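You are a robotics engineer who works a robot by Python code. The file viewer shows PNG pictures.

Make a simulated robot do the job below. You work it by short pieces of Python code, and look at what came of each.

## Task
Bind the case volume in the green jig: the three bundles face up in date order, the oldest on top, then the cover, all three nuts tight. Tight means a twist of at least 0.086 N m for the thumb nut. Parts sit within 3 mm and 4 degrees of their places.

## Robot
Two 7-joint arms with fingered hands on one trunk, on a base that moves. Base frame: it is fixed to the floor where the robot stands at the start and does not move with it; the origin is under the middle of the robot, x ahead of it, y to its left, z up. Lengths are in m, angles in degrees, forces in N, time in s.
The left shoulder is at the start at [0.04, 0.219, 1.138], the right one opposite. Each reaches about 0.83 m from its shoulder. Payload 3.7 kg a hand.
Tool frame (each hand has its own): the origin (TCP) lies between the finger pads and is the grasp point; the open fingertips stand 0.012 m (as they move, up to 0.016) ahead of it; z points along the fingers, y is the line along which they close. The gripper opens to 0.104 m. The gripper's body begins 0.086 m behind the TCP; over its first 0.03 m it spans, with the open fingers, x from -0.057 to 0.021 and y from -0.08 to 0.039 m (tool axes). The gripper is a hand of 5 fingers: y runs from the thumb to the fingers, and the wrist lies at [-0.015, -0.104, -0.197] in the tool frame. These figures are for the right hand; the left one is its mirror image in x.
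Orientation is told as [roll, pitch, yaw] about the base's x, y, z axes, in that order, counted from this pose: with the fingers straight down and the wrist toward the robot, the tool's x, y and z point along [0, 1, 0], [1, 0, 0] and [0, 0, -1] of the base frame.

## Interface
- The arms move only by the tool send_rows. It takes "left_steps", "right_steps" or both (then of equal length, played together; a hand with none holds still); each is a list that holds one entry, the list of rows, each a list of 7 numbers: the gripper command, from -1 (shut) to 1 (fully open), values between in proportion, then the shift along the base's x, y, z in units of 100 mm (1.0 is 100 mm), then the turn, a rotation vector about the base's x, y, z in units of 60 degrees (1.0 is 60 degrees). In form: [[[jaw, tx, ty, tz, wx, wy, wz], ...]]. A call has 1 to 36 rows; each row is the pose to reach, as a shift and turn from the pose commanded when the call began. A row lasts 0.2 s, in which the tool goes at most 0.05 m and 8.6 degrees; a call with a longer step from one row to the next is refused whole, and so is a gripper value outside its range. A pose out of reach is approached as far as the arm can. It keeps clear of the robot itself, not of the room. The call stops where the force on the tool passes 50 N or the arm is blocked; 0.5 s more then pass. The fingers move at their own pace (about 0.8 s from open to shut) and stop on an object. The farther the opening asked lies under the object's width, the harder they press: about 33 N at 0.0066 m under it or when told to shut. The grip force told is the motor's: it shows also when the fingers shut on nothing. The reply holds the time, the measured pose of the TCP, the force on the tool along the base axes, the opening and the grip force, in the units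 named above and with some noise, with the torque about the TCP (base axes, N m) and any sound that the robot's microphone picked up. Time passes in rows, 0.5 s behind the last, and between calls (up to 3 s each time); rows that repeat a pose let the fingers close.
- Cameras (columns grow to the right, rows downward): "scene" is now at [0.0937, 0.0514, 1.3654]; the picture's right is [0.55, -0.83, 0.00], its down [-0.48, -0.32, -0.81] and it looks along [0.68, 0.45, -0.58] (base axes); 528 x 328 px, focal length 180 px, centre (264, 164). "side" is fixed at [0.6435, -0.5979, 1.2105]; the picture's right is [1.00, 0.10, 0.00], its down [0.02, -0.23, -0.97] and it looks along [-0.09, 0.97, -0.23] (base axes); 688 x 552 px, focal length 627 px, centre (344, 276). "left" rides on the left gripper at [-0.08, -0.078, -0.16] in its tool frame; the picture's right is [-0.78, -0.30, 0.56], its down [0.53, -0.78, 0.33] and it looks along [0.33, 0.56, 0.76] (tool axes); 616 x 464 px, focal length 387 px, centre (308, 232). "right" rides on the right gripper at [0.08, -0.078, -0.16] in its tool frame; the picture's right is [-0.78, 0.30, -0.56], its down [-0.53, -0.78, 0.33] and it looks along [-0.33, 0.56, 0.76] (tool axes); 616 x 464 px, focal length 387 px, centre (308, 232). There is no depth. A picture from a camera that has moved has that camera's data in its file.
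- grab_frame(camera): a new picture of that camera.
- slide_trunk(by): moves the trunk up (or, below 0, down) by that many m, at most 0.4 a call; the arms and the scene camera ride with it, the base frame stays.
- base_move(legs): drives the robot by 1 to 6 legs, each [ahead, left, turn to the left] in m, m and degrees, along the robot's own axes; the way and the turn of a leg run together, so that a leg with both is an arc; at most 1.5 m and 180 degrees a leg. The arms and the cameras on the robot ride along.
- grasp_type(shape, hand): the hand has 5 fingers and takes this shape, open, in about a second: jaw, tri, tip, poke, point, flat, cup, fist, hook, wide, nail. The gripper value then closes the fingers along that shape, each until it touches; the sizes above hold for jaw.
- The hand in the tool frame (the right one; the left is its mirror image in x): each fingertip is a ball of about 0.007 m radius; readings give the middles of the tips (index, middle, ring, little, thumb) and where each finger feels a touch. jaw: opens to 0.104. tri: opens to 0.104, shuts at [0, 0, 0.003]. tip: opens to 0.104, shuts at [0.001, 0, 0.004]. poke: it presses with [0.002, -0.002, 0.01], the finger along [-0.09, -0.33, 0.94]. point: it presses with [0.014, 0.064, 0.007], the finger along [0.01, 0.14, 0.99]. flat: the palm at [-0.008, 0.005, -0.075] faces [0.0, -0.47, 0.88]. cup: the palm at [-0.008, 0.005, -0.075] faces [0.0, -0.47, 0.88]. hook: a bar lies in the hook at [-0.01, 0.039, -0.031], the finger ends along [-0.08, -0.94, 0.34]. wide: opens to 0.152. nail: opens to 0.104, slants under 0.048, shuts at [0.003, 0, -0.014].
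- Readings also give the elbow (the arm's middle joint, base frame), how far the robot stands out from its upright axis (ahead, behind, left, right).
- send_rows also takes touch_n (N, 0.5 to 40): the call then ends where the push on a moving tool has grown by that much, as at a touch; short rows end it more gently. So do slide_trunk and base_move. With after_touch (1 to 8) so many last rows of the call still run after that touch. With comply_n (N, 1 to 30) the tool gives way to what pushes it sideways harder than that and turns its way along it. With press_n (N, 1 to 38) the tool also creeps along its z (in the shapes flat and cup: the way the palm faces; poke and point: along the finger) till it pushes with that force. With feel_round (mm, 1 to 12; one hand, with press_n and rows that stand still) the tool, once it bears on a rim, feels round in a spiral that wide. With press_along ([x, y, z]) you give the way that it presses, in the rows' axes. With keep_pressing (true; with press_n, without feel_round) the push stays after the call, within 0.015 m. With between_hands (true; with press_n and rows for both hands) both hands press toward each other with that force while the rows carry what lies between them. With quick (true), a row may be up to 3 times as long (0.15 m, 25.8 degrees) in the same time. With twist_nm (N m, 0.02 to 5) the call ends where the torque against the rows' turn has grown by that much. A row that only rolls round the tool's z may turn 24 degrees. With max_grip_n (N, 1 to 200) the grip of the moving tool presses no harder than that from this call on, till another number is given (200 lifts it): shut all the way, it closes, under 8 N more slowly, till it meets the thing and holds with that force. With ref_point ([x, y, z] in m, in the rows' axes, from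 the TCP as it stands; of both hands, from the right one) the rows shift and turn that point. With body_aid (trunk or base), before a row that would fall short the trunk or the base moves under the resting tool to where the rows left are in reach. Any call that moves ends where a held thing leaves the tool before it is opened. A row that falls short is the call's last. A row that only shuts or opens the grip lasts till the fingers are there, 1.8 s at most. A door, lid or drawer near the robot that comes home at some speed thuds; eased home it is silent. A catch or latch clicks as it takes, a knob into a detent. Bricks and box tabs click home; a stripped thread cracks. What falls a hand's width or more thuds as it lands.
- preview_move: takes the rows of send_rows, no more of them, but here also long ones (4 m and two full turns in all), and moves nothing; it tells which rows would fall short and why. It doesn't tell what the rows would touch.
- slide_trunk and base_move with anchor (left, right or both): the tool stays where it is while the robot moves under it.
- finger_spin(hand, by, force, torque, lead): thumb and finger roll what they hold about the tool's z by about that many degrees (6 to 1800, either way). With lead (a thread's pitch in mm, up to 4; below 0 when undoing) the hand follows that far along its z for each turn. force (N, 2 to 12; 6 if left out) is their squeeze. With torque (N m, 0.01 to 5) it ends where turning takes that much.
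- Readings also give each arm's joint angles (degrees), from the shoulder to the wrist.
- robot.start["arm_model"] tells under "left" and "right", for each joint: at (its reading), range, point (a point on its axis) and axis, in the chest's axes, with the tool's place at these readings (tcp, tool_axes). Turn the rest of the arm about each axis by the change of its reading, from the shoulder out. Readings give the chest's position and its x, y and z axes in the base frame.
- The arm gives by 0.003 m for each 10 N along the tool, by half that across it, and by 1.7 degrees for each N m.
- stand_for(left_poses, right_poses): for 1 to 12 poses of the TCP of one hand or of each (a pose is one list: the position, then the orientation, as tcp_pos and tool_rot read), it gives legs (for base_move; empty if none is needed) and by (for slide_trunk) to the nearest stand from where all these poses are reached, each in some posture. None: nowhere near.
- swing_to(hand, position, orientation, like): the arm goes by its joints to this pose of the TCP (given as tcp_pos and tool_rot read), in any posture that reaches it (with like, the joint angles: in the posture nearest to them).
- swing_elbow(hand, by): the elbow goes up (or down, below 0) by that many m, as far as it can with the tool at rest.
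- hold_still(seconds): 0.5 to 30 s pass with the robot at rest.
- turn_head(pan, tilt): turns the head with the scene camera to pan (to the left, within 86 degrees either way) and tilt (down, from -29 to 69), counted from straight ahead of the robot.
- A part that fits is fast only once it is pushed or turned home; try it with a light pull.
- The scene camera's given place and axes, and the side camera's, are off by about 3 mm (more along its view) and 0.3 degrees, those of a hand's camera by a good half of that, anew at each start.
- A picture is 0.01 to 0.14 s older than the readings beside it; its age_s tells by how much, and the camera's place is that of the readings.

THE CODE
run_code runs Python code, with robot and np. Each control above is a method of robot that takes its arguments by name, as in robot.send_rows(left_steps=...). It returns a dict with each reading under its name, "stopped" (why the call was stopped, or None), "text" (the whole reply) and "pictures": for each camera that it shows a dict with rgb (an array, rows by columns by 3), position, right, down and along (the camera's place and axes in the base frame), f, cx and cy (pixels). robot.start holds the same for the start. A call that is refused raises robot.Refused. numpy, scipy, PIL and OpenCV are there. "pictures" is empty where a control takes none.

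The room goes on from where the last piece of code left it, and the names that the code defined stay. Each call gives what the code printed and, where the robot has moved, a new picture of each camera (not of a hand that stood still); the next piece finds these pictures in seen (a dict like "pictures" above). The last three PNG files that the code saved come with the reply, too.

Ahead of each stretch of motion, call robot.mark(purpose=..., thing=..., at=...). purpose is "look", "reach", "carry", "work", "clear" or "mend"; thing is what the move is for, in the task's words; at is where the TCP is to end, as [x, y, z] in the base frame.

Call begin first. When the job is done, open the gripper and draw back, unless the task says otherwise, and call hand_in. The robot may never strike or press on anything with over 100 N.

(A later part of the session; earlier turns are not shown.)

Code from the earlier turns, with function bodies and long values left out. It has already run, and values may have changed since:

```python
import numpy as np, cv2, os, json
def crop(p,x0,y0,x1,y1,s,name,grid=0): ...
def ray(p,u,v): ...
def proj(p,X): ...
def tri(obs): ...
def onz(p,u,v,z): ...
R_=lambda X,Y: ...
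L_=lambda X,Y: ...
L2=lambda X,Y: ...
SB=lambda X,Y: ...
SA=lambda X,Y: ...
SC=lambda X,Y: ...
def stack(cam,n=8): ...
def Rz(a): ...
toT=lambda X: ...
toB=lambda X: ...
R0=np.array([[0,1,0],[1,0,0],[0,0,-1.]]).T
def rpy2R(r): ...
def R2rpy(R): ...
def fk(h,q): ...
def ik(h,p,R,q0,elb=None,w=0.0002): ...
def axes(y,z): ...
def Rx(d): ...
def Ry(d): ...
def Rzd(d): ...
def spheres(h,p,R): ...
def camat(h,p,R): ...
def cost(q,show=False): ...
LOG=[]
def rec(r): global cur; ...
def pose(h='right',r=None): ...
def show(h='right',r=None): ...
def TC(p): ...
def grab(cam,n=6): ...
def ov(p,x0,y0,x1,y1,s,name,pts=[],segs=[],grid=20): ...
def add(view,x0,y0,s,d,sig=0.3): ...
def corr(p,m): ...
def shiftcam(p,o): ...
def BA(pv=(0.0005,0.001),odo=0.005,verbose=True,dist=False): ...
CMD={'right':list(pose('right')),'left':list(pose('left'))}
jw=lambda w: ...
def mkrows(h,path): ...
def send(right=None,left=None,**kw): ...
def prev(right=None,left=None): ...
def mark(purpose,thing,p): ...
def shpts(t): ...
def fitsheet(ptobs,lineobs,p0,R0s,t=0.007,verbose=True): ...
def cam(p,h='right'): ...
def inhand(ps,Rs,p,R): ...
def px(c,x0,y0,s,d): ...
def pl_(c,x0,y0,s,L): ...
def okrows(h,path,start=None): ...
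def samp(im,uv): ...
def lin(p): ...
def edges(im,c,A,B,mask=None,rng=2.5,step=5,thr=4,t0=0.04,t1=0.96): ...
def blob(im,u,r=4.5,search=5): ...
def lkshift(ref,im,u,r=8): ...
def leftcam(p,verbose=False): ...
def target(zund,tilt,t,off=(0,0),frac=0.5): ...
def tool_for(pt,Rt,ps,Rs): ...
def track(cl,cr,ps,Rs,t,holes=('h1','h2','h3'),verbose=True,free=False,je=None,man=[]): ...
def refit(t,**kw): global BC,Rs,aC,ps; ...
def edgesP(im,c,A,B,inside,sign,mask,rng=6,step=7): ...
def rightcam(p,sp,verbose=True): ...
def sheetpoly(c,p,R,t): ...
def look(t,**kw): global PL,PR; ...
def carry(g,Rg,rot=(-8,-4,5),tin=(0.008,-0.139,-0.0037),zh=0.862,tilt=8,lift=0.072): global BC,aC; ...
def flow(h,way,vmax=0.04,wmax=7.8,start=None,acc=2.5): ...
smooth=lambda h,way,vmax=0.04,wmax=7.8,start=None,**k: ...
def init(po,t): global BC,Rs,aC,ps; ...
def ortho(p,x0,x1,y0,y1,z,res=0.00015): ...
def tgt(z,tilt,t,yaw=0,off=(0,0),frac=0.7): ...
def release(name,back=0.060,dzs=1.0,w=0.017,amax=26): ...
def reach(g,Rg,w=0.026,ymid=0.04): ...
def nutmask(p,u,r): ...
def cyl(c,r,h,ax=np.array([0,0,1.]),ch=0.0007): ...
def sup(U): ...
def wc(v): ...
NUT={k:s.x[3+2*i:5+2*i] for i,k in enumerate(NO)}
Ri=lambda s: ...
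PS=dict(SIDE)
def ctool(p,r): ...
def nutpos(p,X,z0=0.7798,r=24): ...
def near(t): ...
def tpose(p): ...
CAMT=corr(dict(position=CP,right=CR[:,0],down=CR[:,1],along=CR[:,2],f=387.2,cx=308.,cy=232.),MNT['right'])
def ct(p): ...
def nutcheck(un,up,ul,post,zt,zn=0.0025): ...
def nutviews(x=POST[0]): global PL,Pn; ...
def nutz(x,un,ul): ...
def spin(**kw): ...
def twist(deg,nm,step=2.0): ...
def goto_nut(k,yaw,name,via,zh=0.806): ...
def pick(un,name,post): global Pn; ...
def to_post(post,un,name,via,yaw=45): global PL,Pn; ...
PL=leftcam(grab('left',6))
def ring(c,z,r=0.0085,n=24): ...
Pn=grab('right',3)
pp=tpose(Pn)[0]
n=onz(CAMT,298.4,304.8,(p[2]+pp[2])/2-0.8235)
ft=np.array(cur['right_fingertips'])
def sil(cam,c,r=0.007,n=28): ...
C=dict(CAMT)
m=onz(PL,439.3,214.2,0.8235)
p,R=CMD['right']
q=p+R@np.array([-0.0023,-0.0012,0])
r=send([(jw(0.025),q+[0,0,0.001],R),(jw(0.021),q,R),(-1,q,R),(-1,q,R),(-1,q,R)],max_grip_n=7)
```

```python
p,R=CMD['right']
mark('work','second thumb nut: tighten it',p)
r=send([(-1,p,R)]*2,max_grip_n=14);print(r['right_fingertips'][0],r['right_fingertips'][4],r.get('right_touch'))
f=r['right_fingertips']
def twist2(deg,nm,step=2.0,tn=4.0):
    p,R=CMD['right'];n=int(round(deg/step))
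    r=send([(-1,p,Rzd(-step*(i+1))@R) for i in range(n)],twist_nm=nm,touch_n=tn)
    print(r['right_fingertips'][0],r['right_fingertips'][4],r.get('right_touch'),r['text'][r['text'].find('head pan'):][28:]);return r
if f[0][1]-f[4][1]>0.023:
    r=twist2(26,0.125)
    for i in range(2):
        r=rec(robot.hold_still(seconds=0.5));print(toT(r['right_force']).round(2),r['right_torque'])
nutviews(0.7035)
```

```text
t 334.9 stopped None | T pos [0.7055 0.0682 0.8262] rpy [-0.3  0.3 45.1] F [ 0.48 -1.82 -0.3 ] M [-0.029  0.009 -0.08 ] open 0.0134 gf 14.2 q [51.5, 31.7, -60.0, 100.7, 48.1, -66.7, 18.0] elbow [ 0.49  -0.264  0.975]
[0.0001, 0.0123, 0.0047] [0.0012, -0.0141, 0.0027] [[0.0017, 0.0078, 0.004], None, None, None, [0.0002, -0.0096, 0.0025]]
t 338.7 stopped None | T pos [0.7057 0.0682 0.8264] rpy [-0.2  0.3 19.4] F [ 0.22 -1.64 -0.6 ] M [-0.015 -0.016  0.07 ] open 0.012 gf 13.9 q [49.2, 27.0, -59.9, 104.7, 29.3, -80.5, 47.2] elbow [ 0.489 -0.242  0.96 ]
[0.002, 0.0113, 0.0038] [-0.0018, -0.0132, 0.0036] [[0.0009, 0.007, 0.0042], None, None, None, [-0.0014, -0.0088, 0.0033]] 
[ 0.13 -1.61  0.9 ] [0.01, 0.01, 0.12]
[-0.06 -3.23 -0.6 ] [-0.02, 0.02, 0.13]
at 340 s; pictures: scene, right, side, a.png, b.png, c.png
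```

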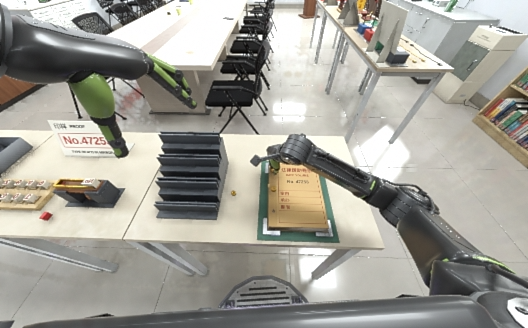

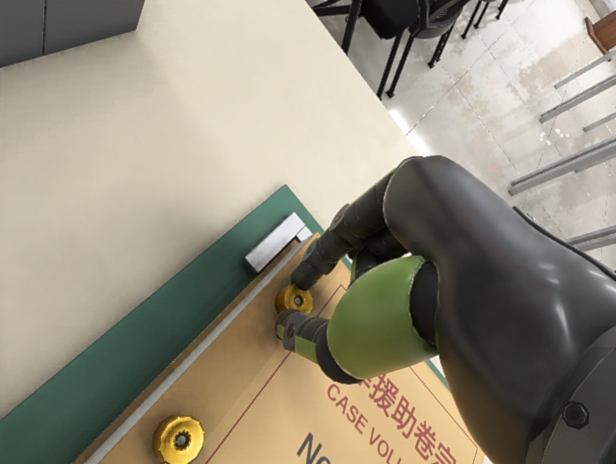

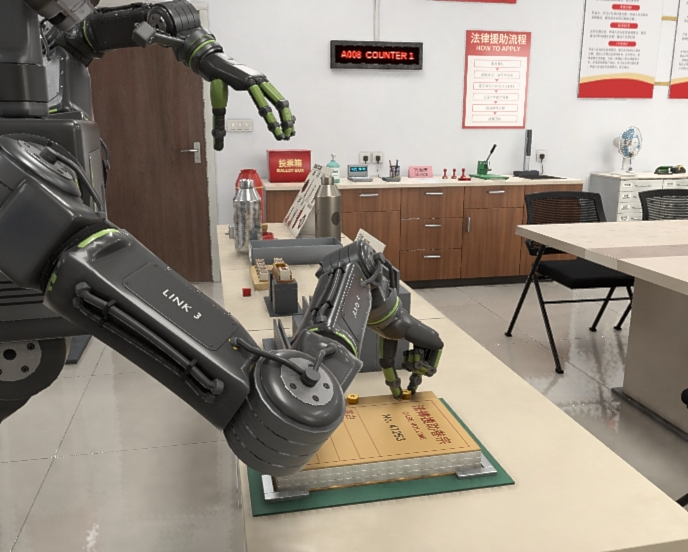

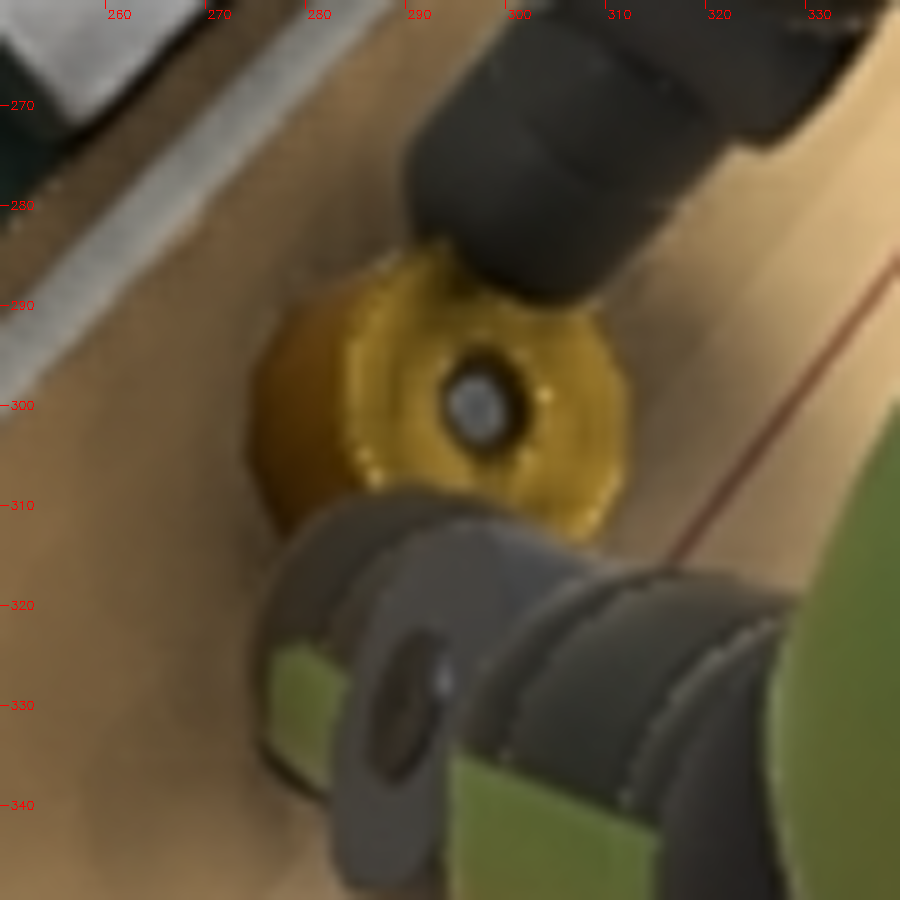

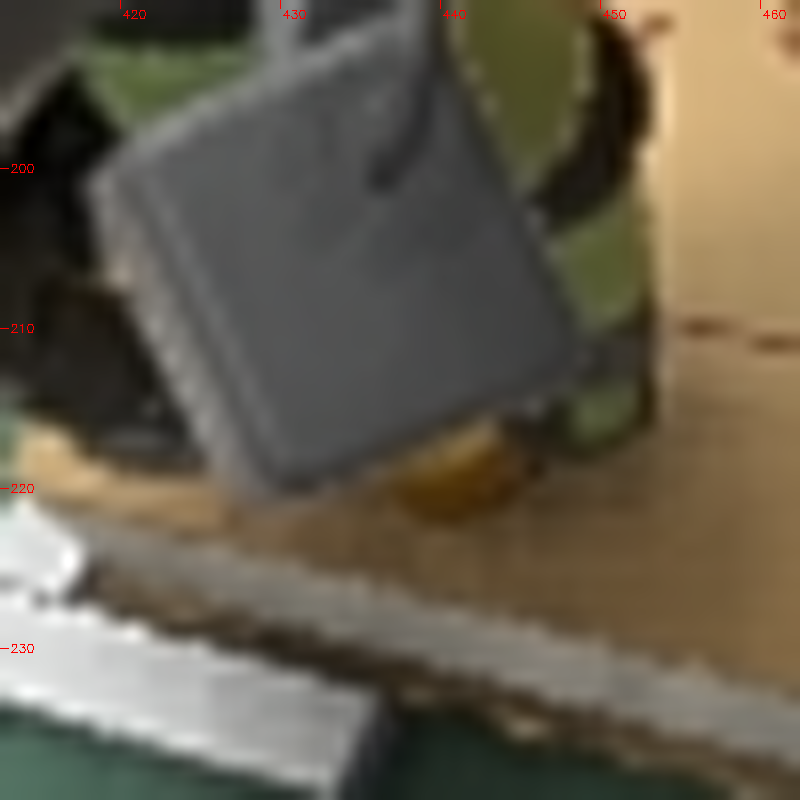

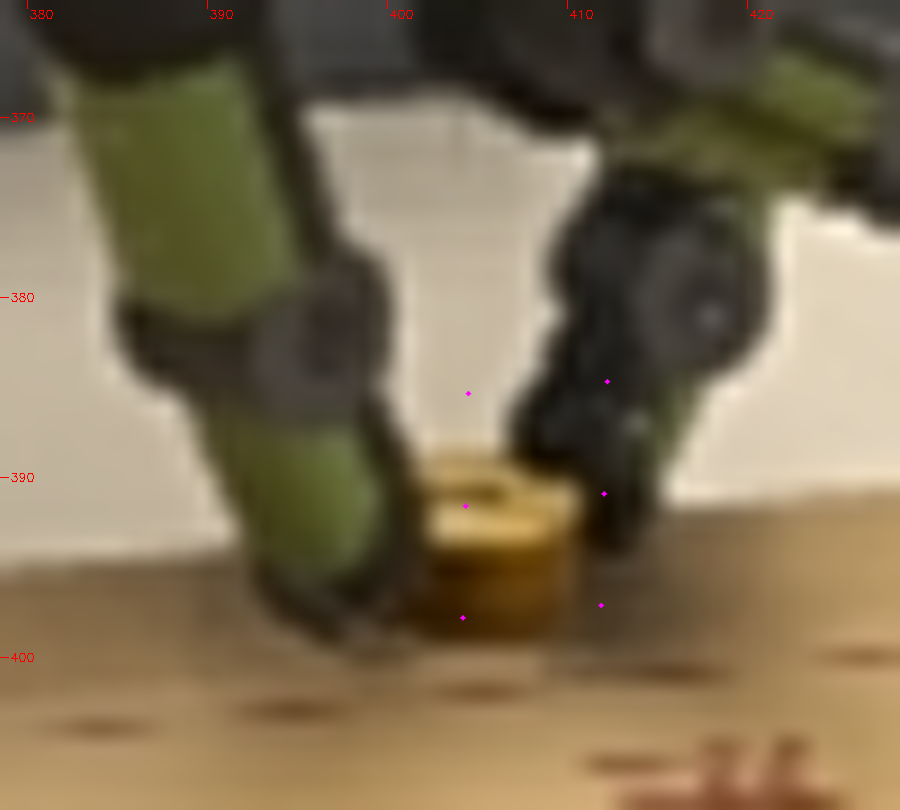

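```python
r=twist2(7,0.07,step=1.75)
T=[r['right_torque'][2]]
for i in range(3):
    r=rec(robot.hold_still(seconds=0.5));print(toT(r['right_force']).round(2),r['right_torque'],r['right_fingertips'][0],r['right_fingertips'][4],r['text'][r['text'].find('head pan'):][28:]);T.append(r['right_torque'][2])
print(np.mean(T))
nutviews(0.7035)
```

```text
t 340.9 stopped None | T pos [0.7043 0.0668 0.8274] rpy [-0.1  0.4 12.5] F [-0.77 -2.48 -0.2 ] M [-0.026  0.018  0.16 ] open 0.012 gf 14.4 q [48.6, 25.2, -59.6, 104.8, 25.4, -85.1, 53.4] elbow [ 0.489 -0.23   0.952]
[0.0021, 0.0124, 0.0039] [0.0024, -0.0131, 0.003] [[0.0017, 0.0076, 0.0036], None, None, None, [0.0038, -0.0091, 0.0034]] 
[-1.   -0.84 -0.2 ] [-0.01, 0.02, 0.13] [0.0012, 0.0113, 0.0035] [0.0024, -0.0131, 0.003] 
[-0.4  -2.29 -0.2 ] [0.0, 0.03, 0.16] [0.0006, 0.011, 0.0042] [0.0014, -0.0155, 0.0024] 
[-0.96 -1.06 -0.4 ] [-0.02, 0.03, 0.15] [0.0006, 0.011, 0.0042] [0.0014, -0.0155, 0.0024] 
0.15000000000000002
at 342 s; pictures: scene, right, side, a.png, b.png, c.png
```

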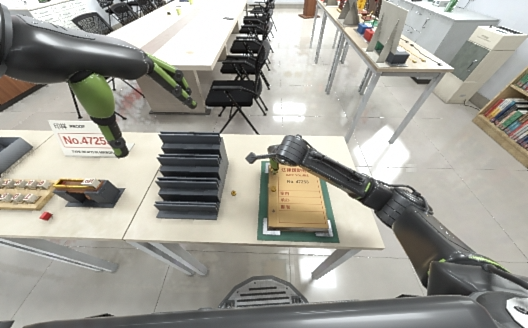

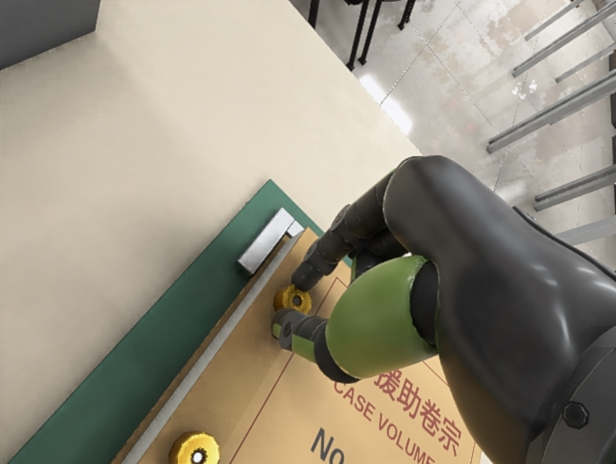

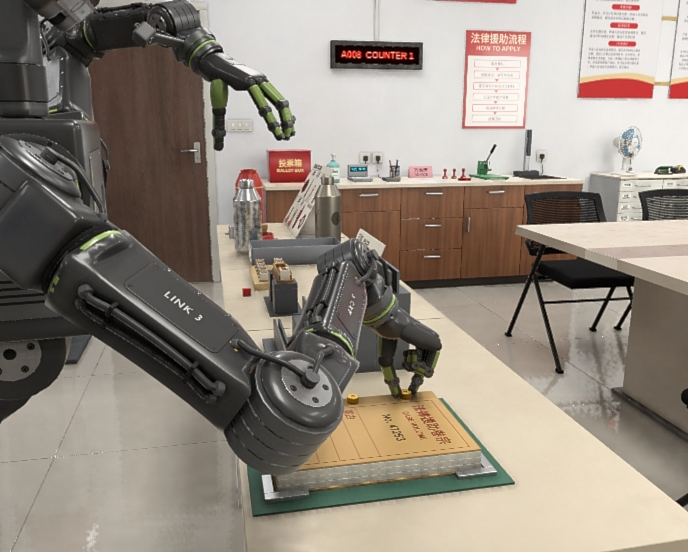

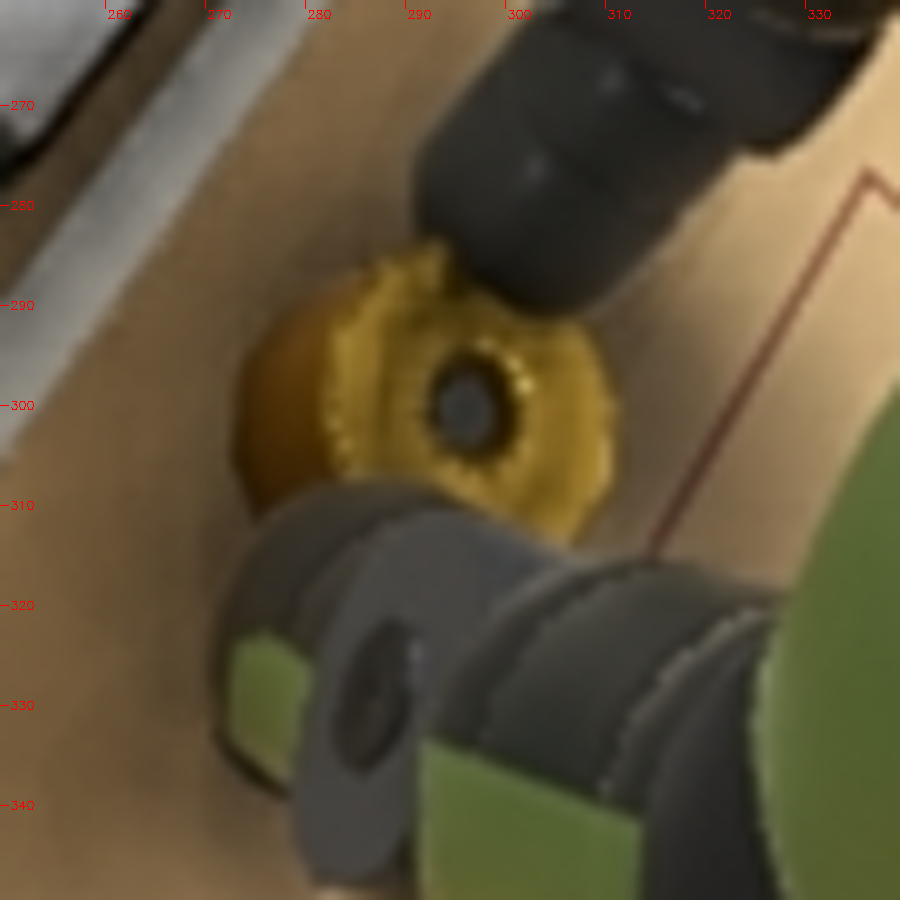

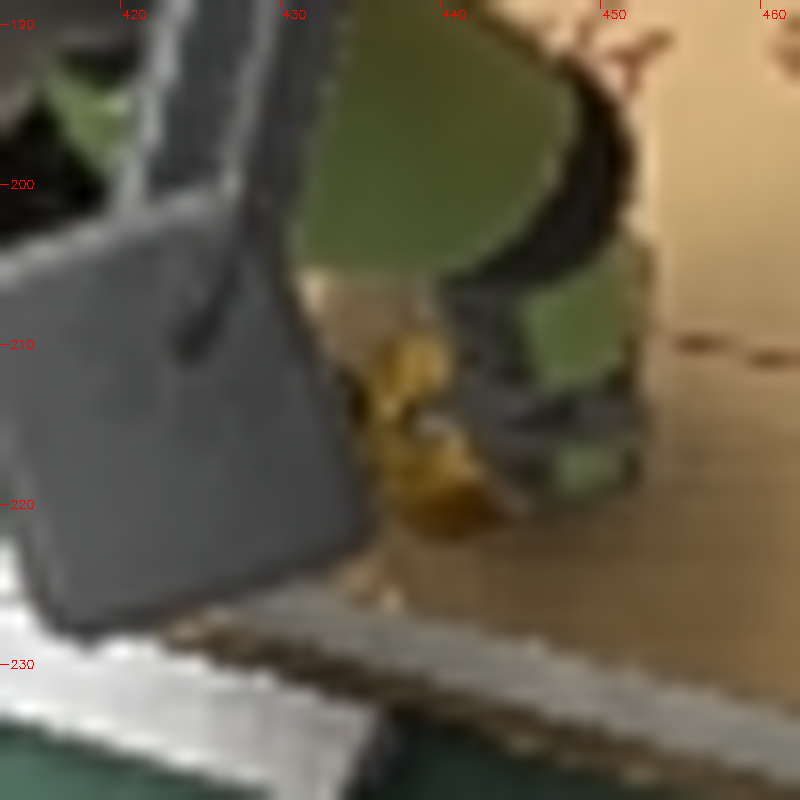

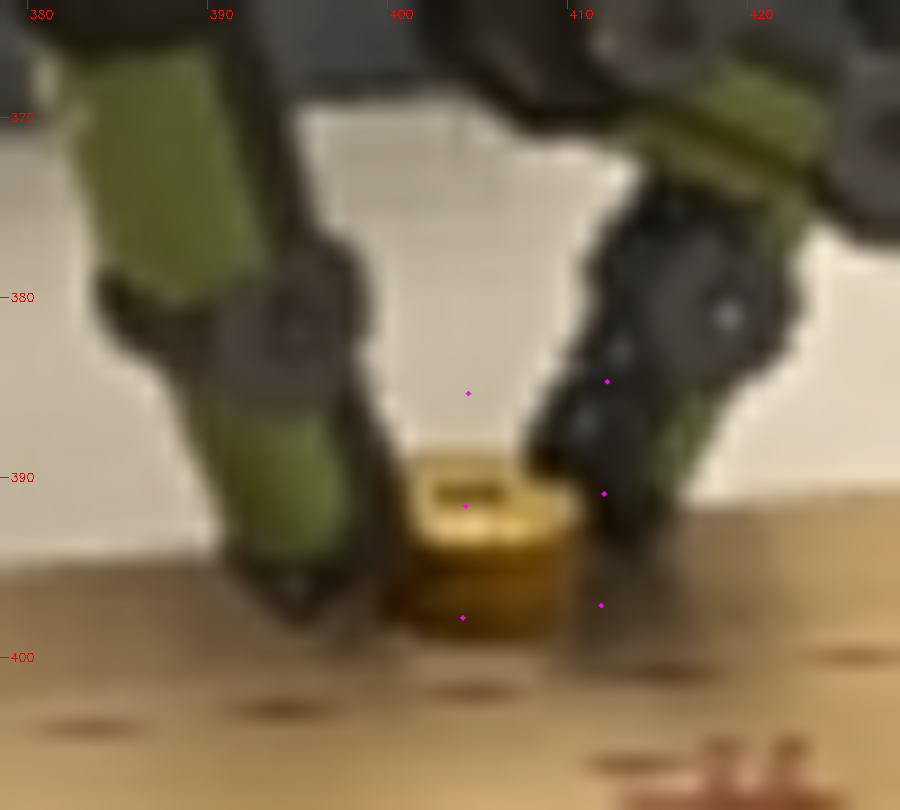

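```python
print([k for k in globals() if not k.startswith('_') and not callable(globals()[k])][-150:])
Sc=grab('scene',6);print(Sc['position'])
pts=[[x,y,z] for x in(0.50,0.544,0.60) for y in(0.253,0.29) for z in(0.78,0.85,0.9525)]
ov(Sc,140,115,300,245,6,'a.png',pts,grid=20)
ov(PL,150,180,616,464,2,'b.png',pts,grid=40)
```

```text
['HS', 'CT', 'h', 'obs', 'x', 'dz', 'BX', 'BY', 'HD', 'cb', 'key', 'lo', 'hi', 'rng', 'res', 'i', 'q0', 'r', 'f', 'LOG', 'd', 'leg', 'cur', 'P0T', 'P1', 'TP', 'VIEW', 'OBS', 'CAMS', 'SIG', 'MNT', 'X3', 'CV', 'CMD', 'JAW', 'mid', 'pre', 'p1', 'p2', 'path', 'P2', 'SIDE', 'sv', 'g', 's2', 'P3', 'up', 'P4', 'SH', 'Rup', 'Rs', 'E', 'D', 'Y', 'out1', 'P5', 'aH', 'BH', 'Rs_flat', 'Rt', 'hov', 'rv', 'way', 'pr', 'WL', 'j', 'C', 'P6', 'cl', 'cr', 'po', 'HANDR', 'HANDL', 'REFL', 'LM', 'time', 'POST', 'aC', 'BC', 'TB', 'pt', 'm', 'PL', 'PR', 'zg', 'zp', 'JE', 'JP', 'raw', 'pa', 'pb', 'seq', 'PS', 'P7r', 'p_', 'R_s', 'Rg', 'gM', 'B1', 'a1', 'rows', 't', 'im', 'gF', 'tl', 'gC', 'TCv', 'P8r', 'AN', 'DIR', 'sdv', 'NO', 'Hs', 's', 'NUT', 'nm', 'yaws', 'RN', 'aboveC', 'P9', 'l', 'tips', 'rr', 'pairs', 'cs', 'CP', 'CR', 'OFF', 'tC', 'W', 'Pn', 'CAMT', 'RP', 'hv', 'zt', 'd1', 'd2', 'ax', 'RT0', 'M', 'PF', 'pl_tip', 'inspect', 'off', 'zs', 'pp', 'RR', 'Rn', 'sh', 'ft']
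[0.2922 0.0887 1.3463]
at 342 s; pictures: a.png, b.png
```

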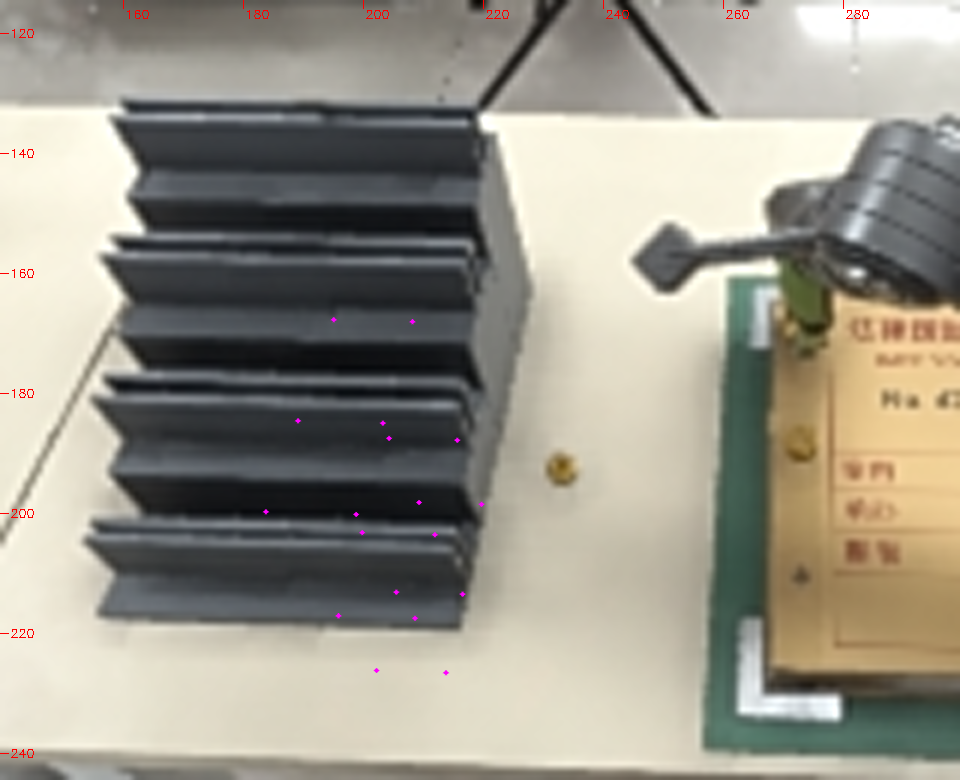

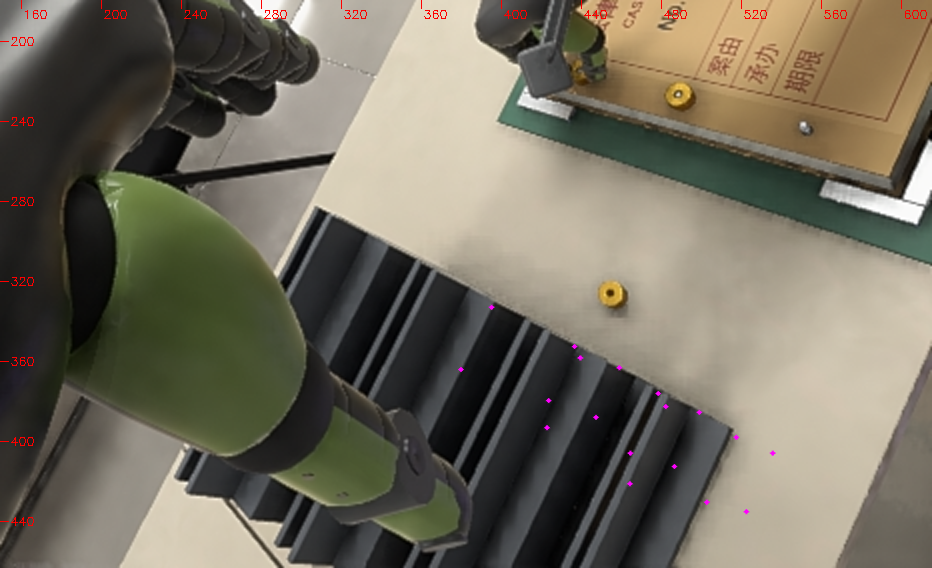

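```python
def ray(c,u,v):
    d=np.array(c['along'])+np.array(c['right'])*(u-c['cx'])/c['f']+np.array(c['down'])*(v-c['cy'])/c['f'];return np.array(c['position']),d/np.linalg.norm(d)
def tri2(a):
    A=np.zeros((3,3));b=np.zeros(3)
    for o,d in a:
        M_=np.eye(3)-np.outer(d,d);A+=M_;b+=M_@o
    return np.linalg.solve(A,b)
for s_,l_ in [((215.5,202),(478,374)),((216.5,177.5),(415,338)),((218,155),(362,309)),((219,133),(309,283))]:
    print(tri2([ray(Sc,*s_),ray(PL,*l_)]))
print(onz(PL,455.2,326.3,0.7905), NUT['nA'])
u=proj(PL,[*NUT['nA'],0.79]).astype(int);print(u-20);crop(PL,u[0]-20,u[1]-20,u[0]+20,u[1]+20,16,'a.png',10)
```

```text
[0.5541 0.25   0.8376]
[0.6171 0.2487 0.8844]
[0.6788 0.2483 0.9226]
[0.7506 0.252  0.9558]
[0.6227 0.2099 0.7905] [0.6218 0.2113]
[435 307]
at 342 s; pictures: a.png
```

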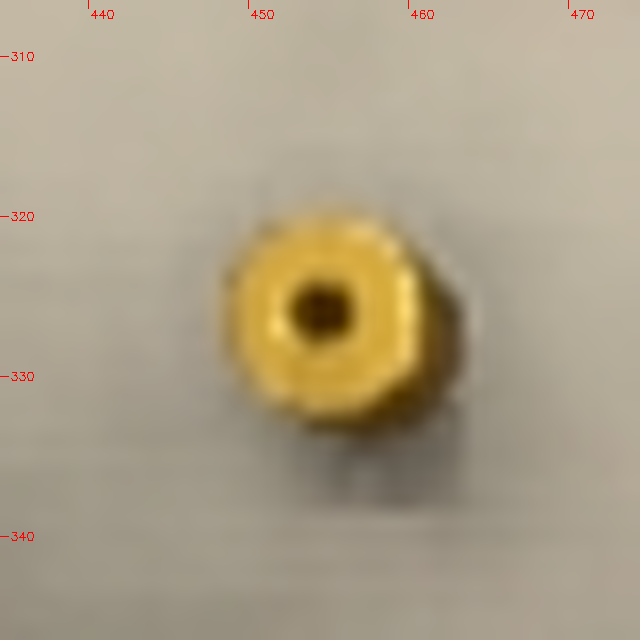

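```python
NUT['nA']=np.array([0.6226,0.2110])
r=goto_nut('nA',0,('second thumb nut','third thumb nut'),via=[(0.685,0.11,0.853,0.35),(0.637,0.19,0.845,0.9)])
print(r['right_fingertips'])
Pn=grab('right',4);crop(Pn,240,260,330,350,10,'a.png',10);print(tpose(Pn)[0])
```

```text
every row is in reach
right fingertips at the last pose, as now bent (base frame): [[0.541, 0.391, 0.802], [0.531, 0.379, 0.864], [0.535, 0.362, 0.872], [0.537, 0.35, 0.876], [0.516, 0.384, 0.803]]
t 345.9 stopped None | T pos [0.6224 0.2126 0.8067] rpy [0.  0.  0.2] F [ 0.23 -0.6   0.6 ] M [-0.003 -0.01  -0.02 ] open 0.0315 gf 0.0 q [47.4, -1.2, -71.8, 94.9, 8.9, -102.0, 76.8] elbow [ 0.488 -0.084  0.932]
[[0.0002, 0.0231, 0.004], [-0.009, -0.0037, -0.0468], [-0.0252, -0.0074, -0.0549], [-0.0359, -0.0079, -0.0616], [-0.0001, -0.0246, 0.0031]]
[0.6216 0.2132 0.807 ]
at 346 s; pictures: scene, right, side, a.png
```

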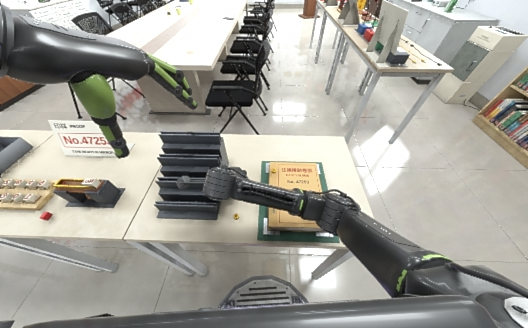

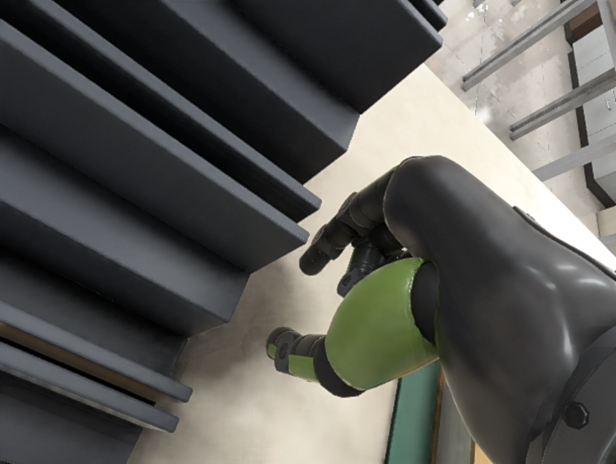

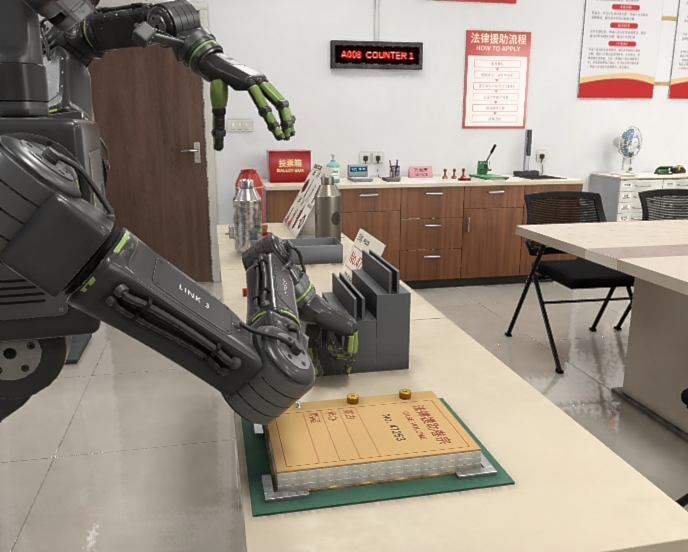

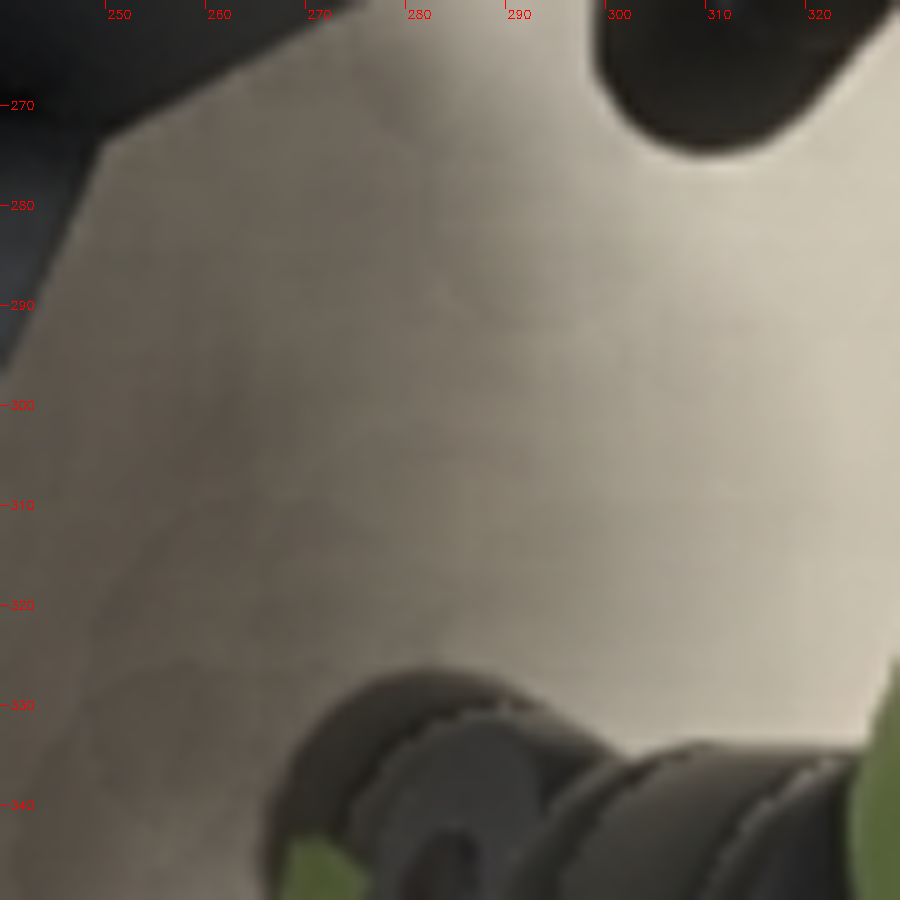

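```python
Sc=grab('scene',6);crop(Sc,200,170,290,250,10,'a.png',10)
print(onz(Sc,236,216,0.787))
L=grab('left',4);crop(L,400,280,616,464,4,'b.png',20)
PS['rgb']=grab('side',6)['rgb'];crop(PS,230,340,380,440,6,'c.png',10)
print(cur['text'][cur['text'].find('right joints allow'):])
```

```text
[0.5359 0.1885 0.787 ]
right joints allow a turn about the tool's z of: [80.0, -180.0]
trunk travel left (down, up): [-0.377, 0.094]
robot x, y, heading: [0.1596, 0.1385, 22.1]
stands out: [0.486, 0.359, 0.53, 0.275]
chest position: [0.1616, 0.1406, 1.1395]
chest axes: [[0.9258, 0.3781, -0.0008], [-0.3781, 0.9258, -0.0015], [0.0002, 0.0017, 1.0]]
head pan, tilt: [-3.1, 50.0]
at 346 s; pictures: a.png, b.png, c.png
```

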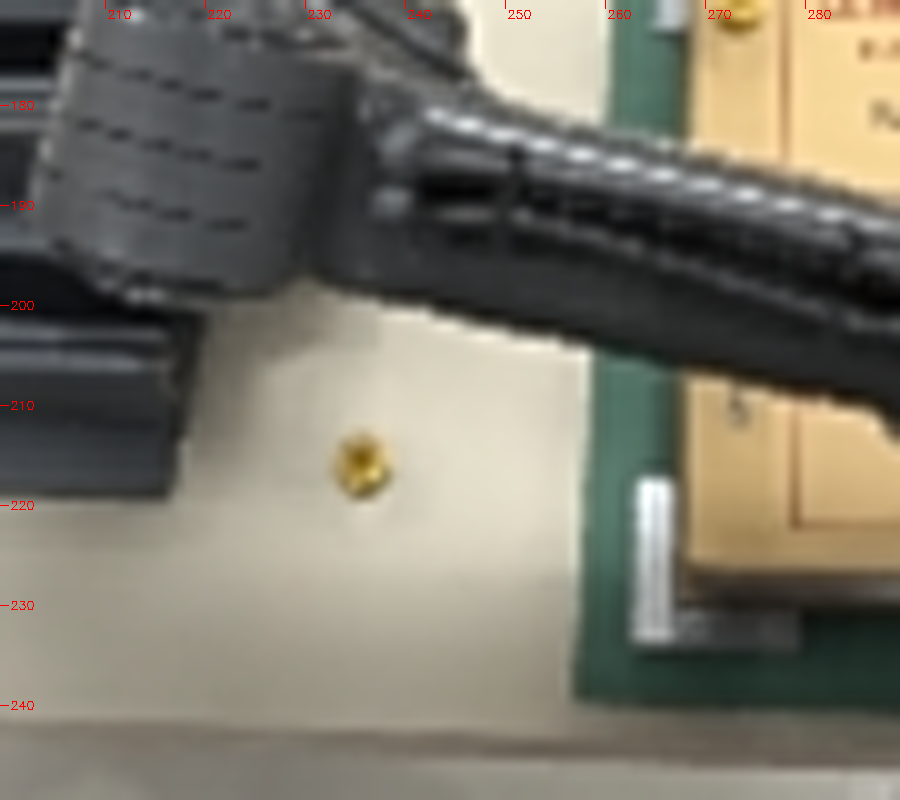

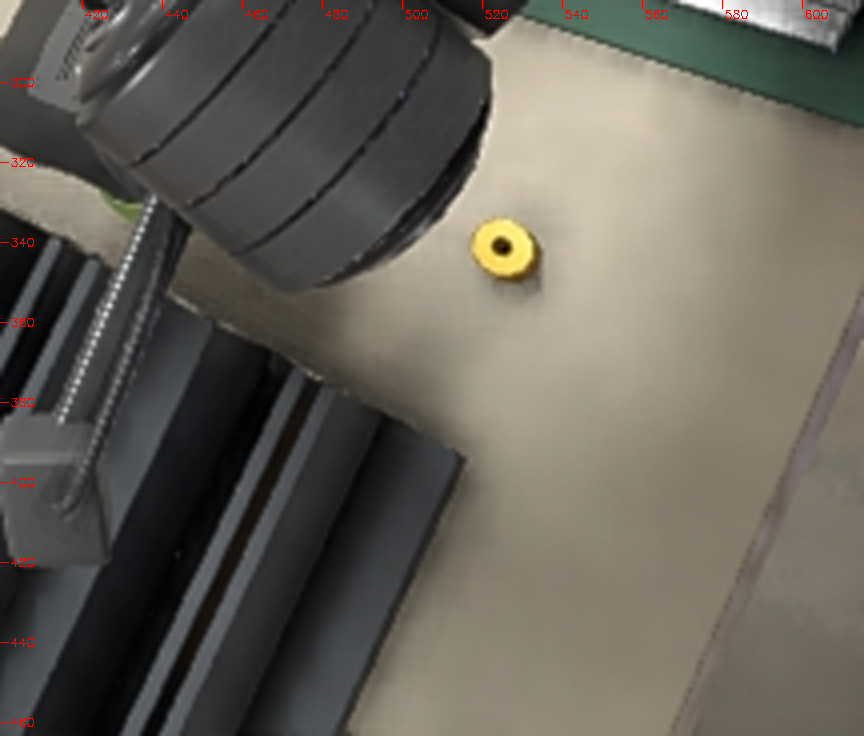

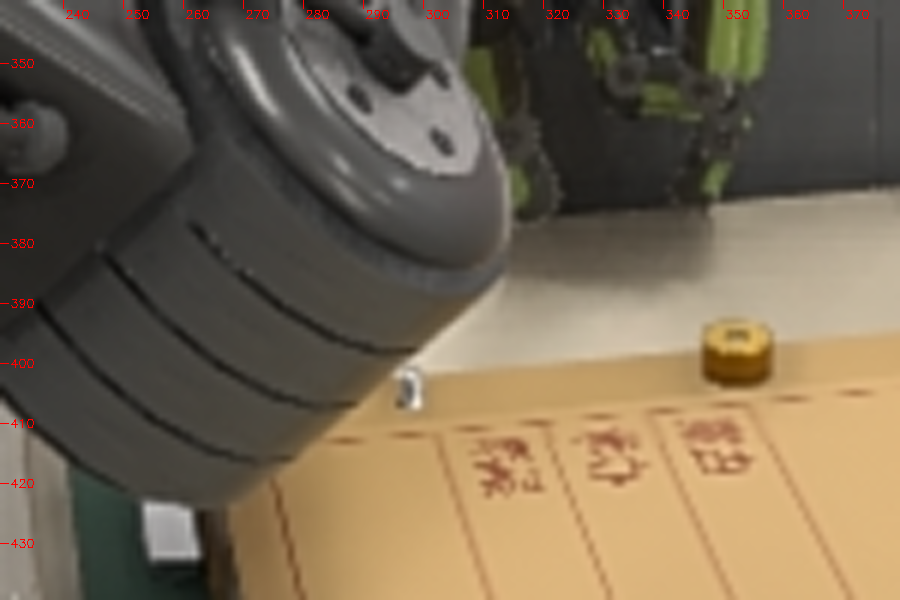

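```python
PL=leftcam(grab('left',6));crop(PL,505,322,545,362,16,'a.png',10)
m=onz(PL,524.9,341.0,0.7905);print(m,onz(Sc,235.5,215.6,0.7905))
PN=np.array([0.5440,0.0681,0.823])
print(proj(PS,PN+[0,0,-0.005]))
p,R=CMD['right']
for yaw in(25,45):
    print(robot.preview_move(right_steps=[mkrows('right',[(0,np.array([m[0],m[1],0.826]),Rzd(yaw)@R0),(0,np.array([m[0],m[1],0.792]),Rzd(yaw)@R0),(0,np.array([m[0],m[1]-0.03,0.85]),Rzd(yaw)@R0),(0,PN+[0,0,0.03],Rzd(45)@R0),(0,PN+[0,0,0.003],Rzd(45)@R0),(0,PN+[0,0,0.003],Rzd(5)@R0)])])['text'])
```

```text
[0.5356 0.1891 0.7905] [0.5357 0.1897 0.7905]
[298.6804 404.0033]
every row is in reach
right fingertips at the last pose, as now bent (base frame): [[0.52, 0.236, 0.822], [0.498, 0.218, 0.873], [0.502, 0.202, 0.881], [0.505, 0.191, 0.888], [0.476, 0.218, 0.823]]
every row is in reach
right fingertips at the last pose, as now bent (base frame): [[0.52, 0.236, 0.822], [0.498, 0.218, 0.873], [0.502, 0.202, 0.881], [0.505, 0.191, 0.888], [0.476, 0.218, 0.823]]
at 346 s; pictures: scene, side, a.png
```

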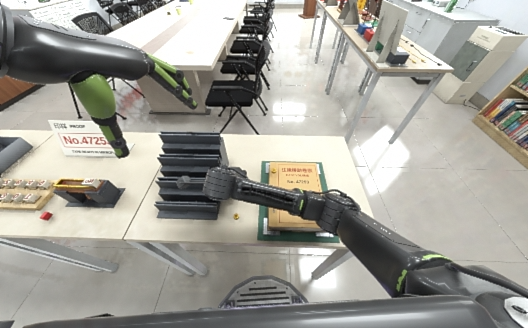

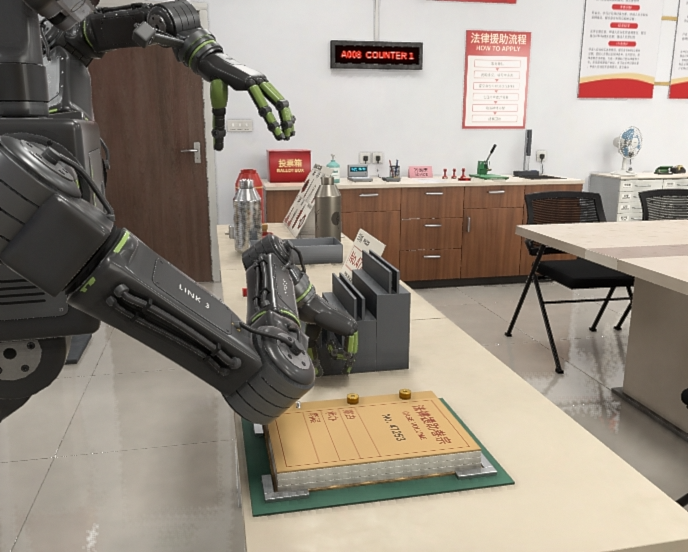

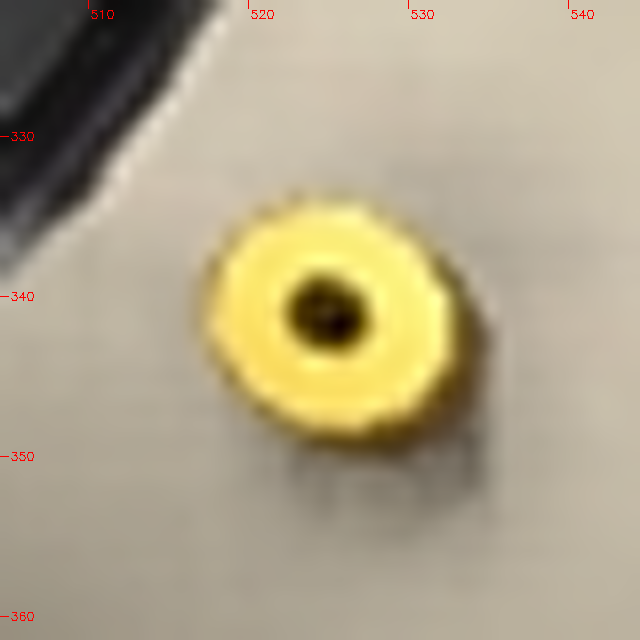

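```python
NUT['nA']=np.array([0.5358,0.1886])
p,R=CMD['right'];W=jw(0.031);Rn=Rzd(25)@R0;g_=np.array([*NUT['nA'],0.808])
way=[(W,np.array([0.605,0.205,0.822]),Rzd(4)@R0),(W,np.array([0.555,0.191,0.830]),Rzd(21)@R0),(W,g_+[0.001,0,0.014],Rn),(W,g_,Rn)]
pa=smooth('right',way,vmax=0.022,start=(W,p,R));print(len(pa),np.array([x[1] for x in pa]).round(4));prev(pa)
mark('reach','third thumb nut',g_-[0,0,0.0155])
r=send(pa)
Pn=grab('right',4);crop(Pn,240,260,330,350,10,'a.png',10);print(tpose(Pn)[0])
```

```text
8 [[0.6199 0.21   0.8093]
 [0.6111 0.207  0.8185]
 [0.5939 0.2014 0.8251]
 [0.5763 0.196  0.8284]
 [0.5578 0.1915 0.83  ]
 [0.5389 0.1888 0.8247]
 [0.5359 0.1886 0.8124]
 [0.5358 0.1886 0.808 ]]
every row is in reach
right fingertips at the last pose, as now bent (base frame): [[0.472, 0.355, 0.804], [0.458, 0.331, 0.855], [0.467, 0.317, 0.863], [0.473, 0.308, 0.87], [0.437, 0.324, 0.805]]
t 348.0 stopped None | T pos [0.5352 0.1889 0.8083] rpy [-0.3  0.3 24.8] F [-0.13 -0.07  0.1 ] M [0.035 0.01  0.01 ] open 0.0315 gf 0.2 q [44.4, 9.6, -77.9, 117.1, 13.4, -97.8, 65.8] elbow [ 0.48  -0.144  0.918]
[0.537  0.1896 0.8086]
at 348 s; pictures: scene, right, side, a.png
```

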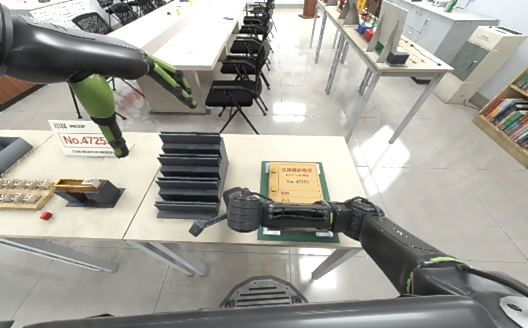

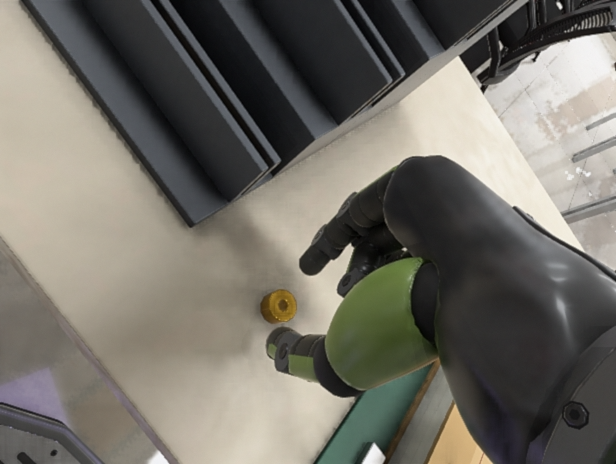

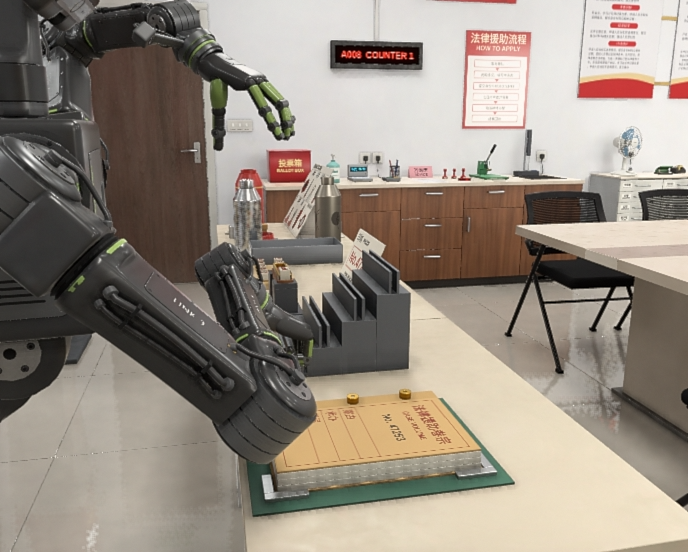

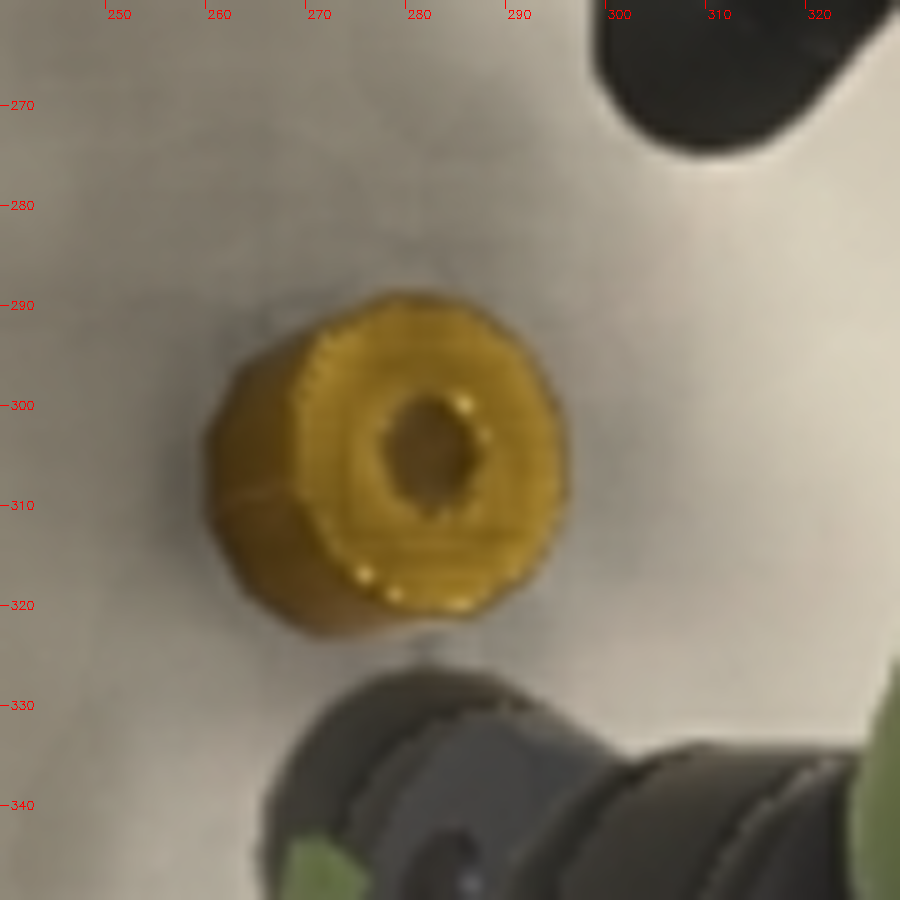

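```python
print(onz(CAMT,297.2,299.5,0.003))
zt=(pose()[0][2]+tpose(Pn)[0][2])/2;n=onz(CAMT,282.6,304.9,zt-0.7905);print(zt,n)
p,R=CMD['right'];q=p+R@(np.array([n[0],n[1],0])-[0.0015,-0.0006,0]);dz=zt-0.7928;W=jw(0.027)
r=send([(W,q-[0,0,d],R) for d in(dz*0.3,dz*0.6,dz-0.0025,dz-0.0013,dz-0.0004,dz+0.0005,dz+0.0014,dz+0.0023,dz+0.0032)],touch_n=1.8);print(r.get('right_touch'))
CMD['right'][1]=R
Pn=grab('right',4);crop(Pn,250,260,340,350,10,'a.png',10);print(tpose(Pn)[0])
```

```text
[ 0.002  -0.0011  0.003 ]
0.808435924469092 [ 0.0019 -0.0009  0.0179]
t 350.2 stopped stopped in row 9 (right hand): the force on the tool changed by as much as was asked; the commanded pose now lies on the row's line, as far along as the tool got | T pos [0.5351 0.1891 0.7929] rpy [-0.3  0.2 24.8] F [0.32 0.01 0.6 ] M [ 0.023 -0.028 -0.01 ] open 0.0271 gf 0.2 q [43.0, 10.3, -79.1, 115.9, 11.6, -95.5, 66.1] elbow [ 0.472 -0.149  0.911]
[[0.0032, 0.0224, 0.0132], None, None, None, None]
[0.5349 0.1897 0.7923]
at 350 s; pictures: scene, right, side, a.png
```

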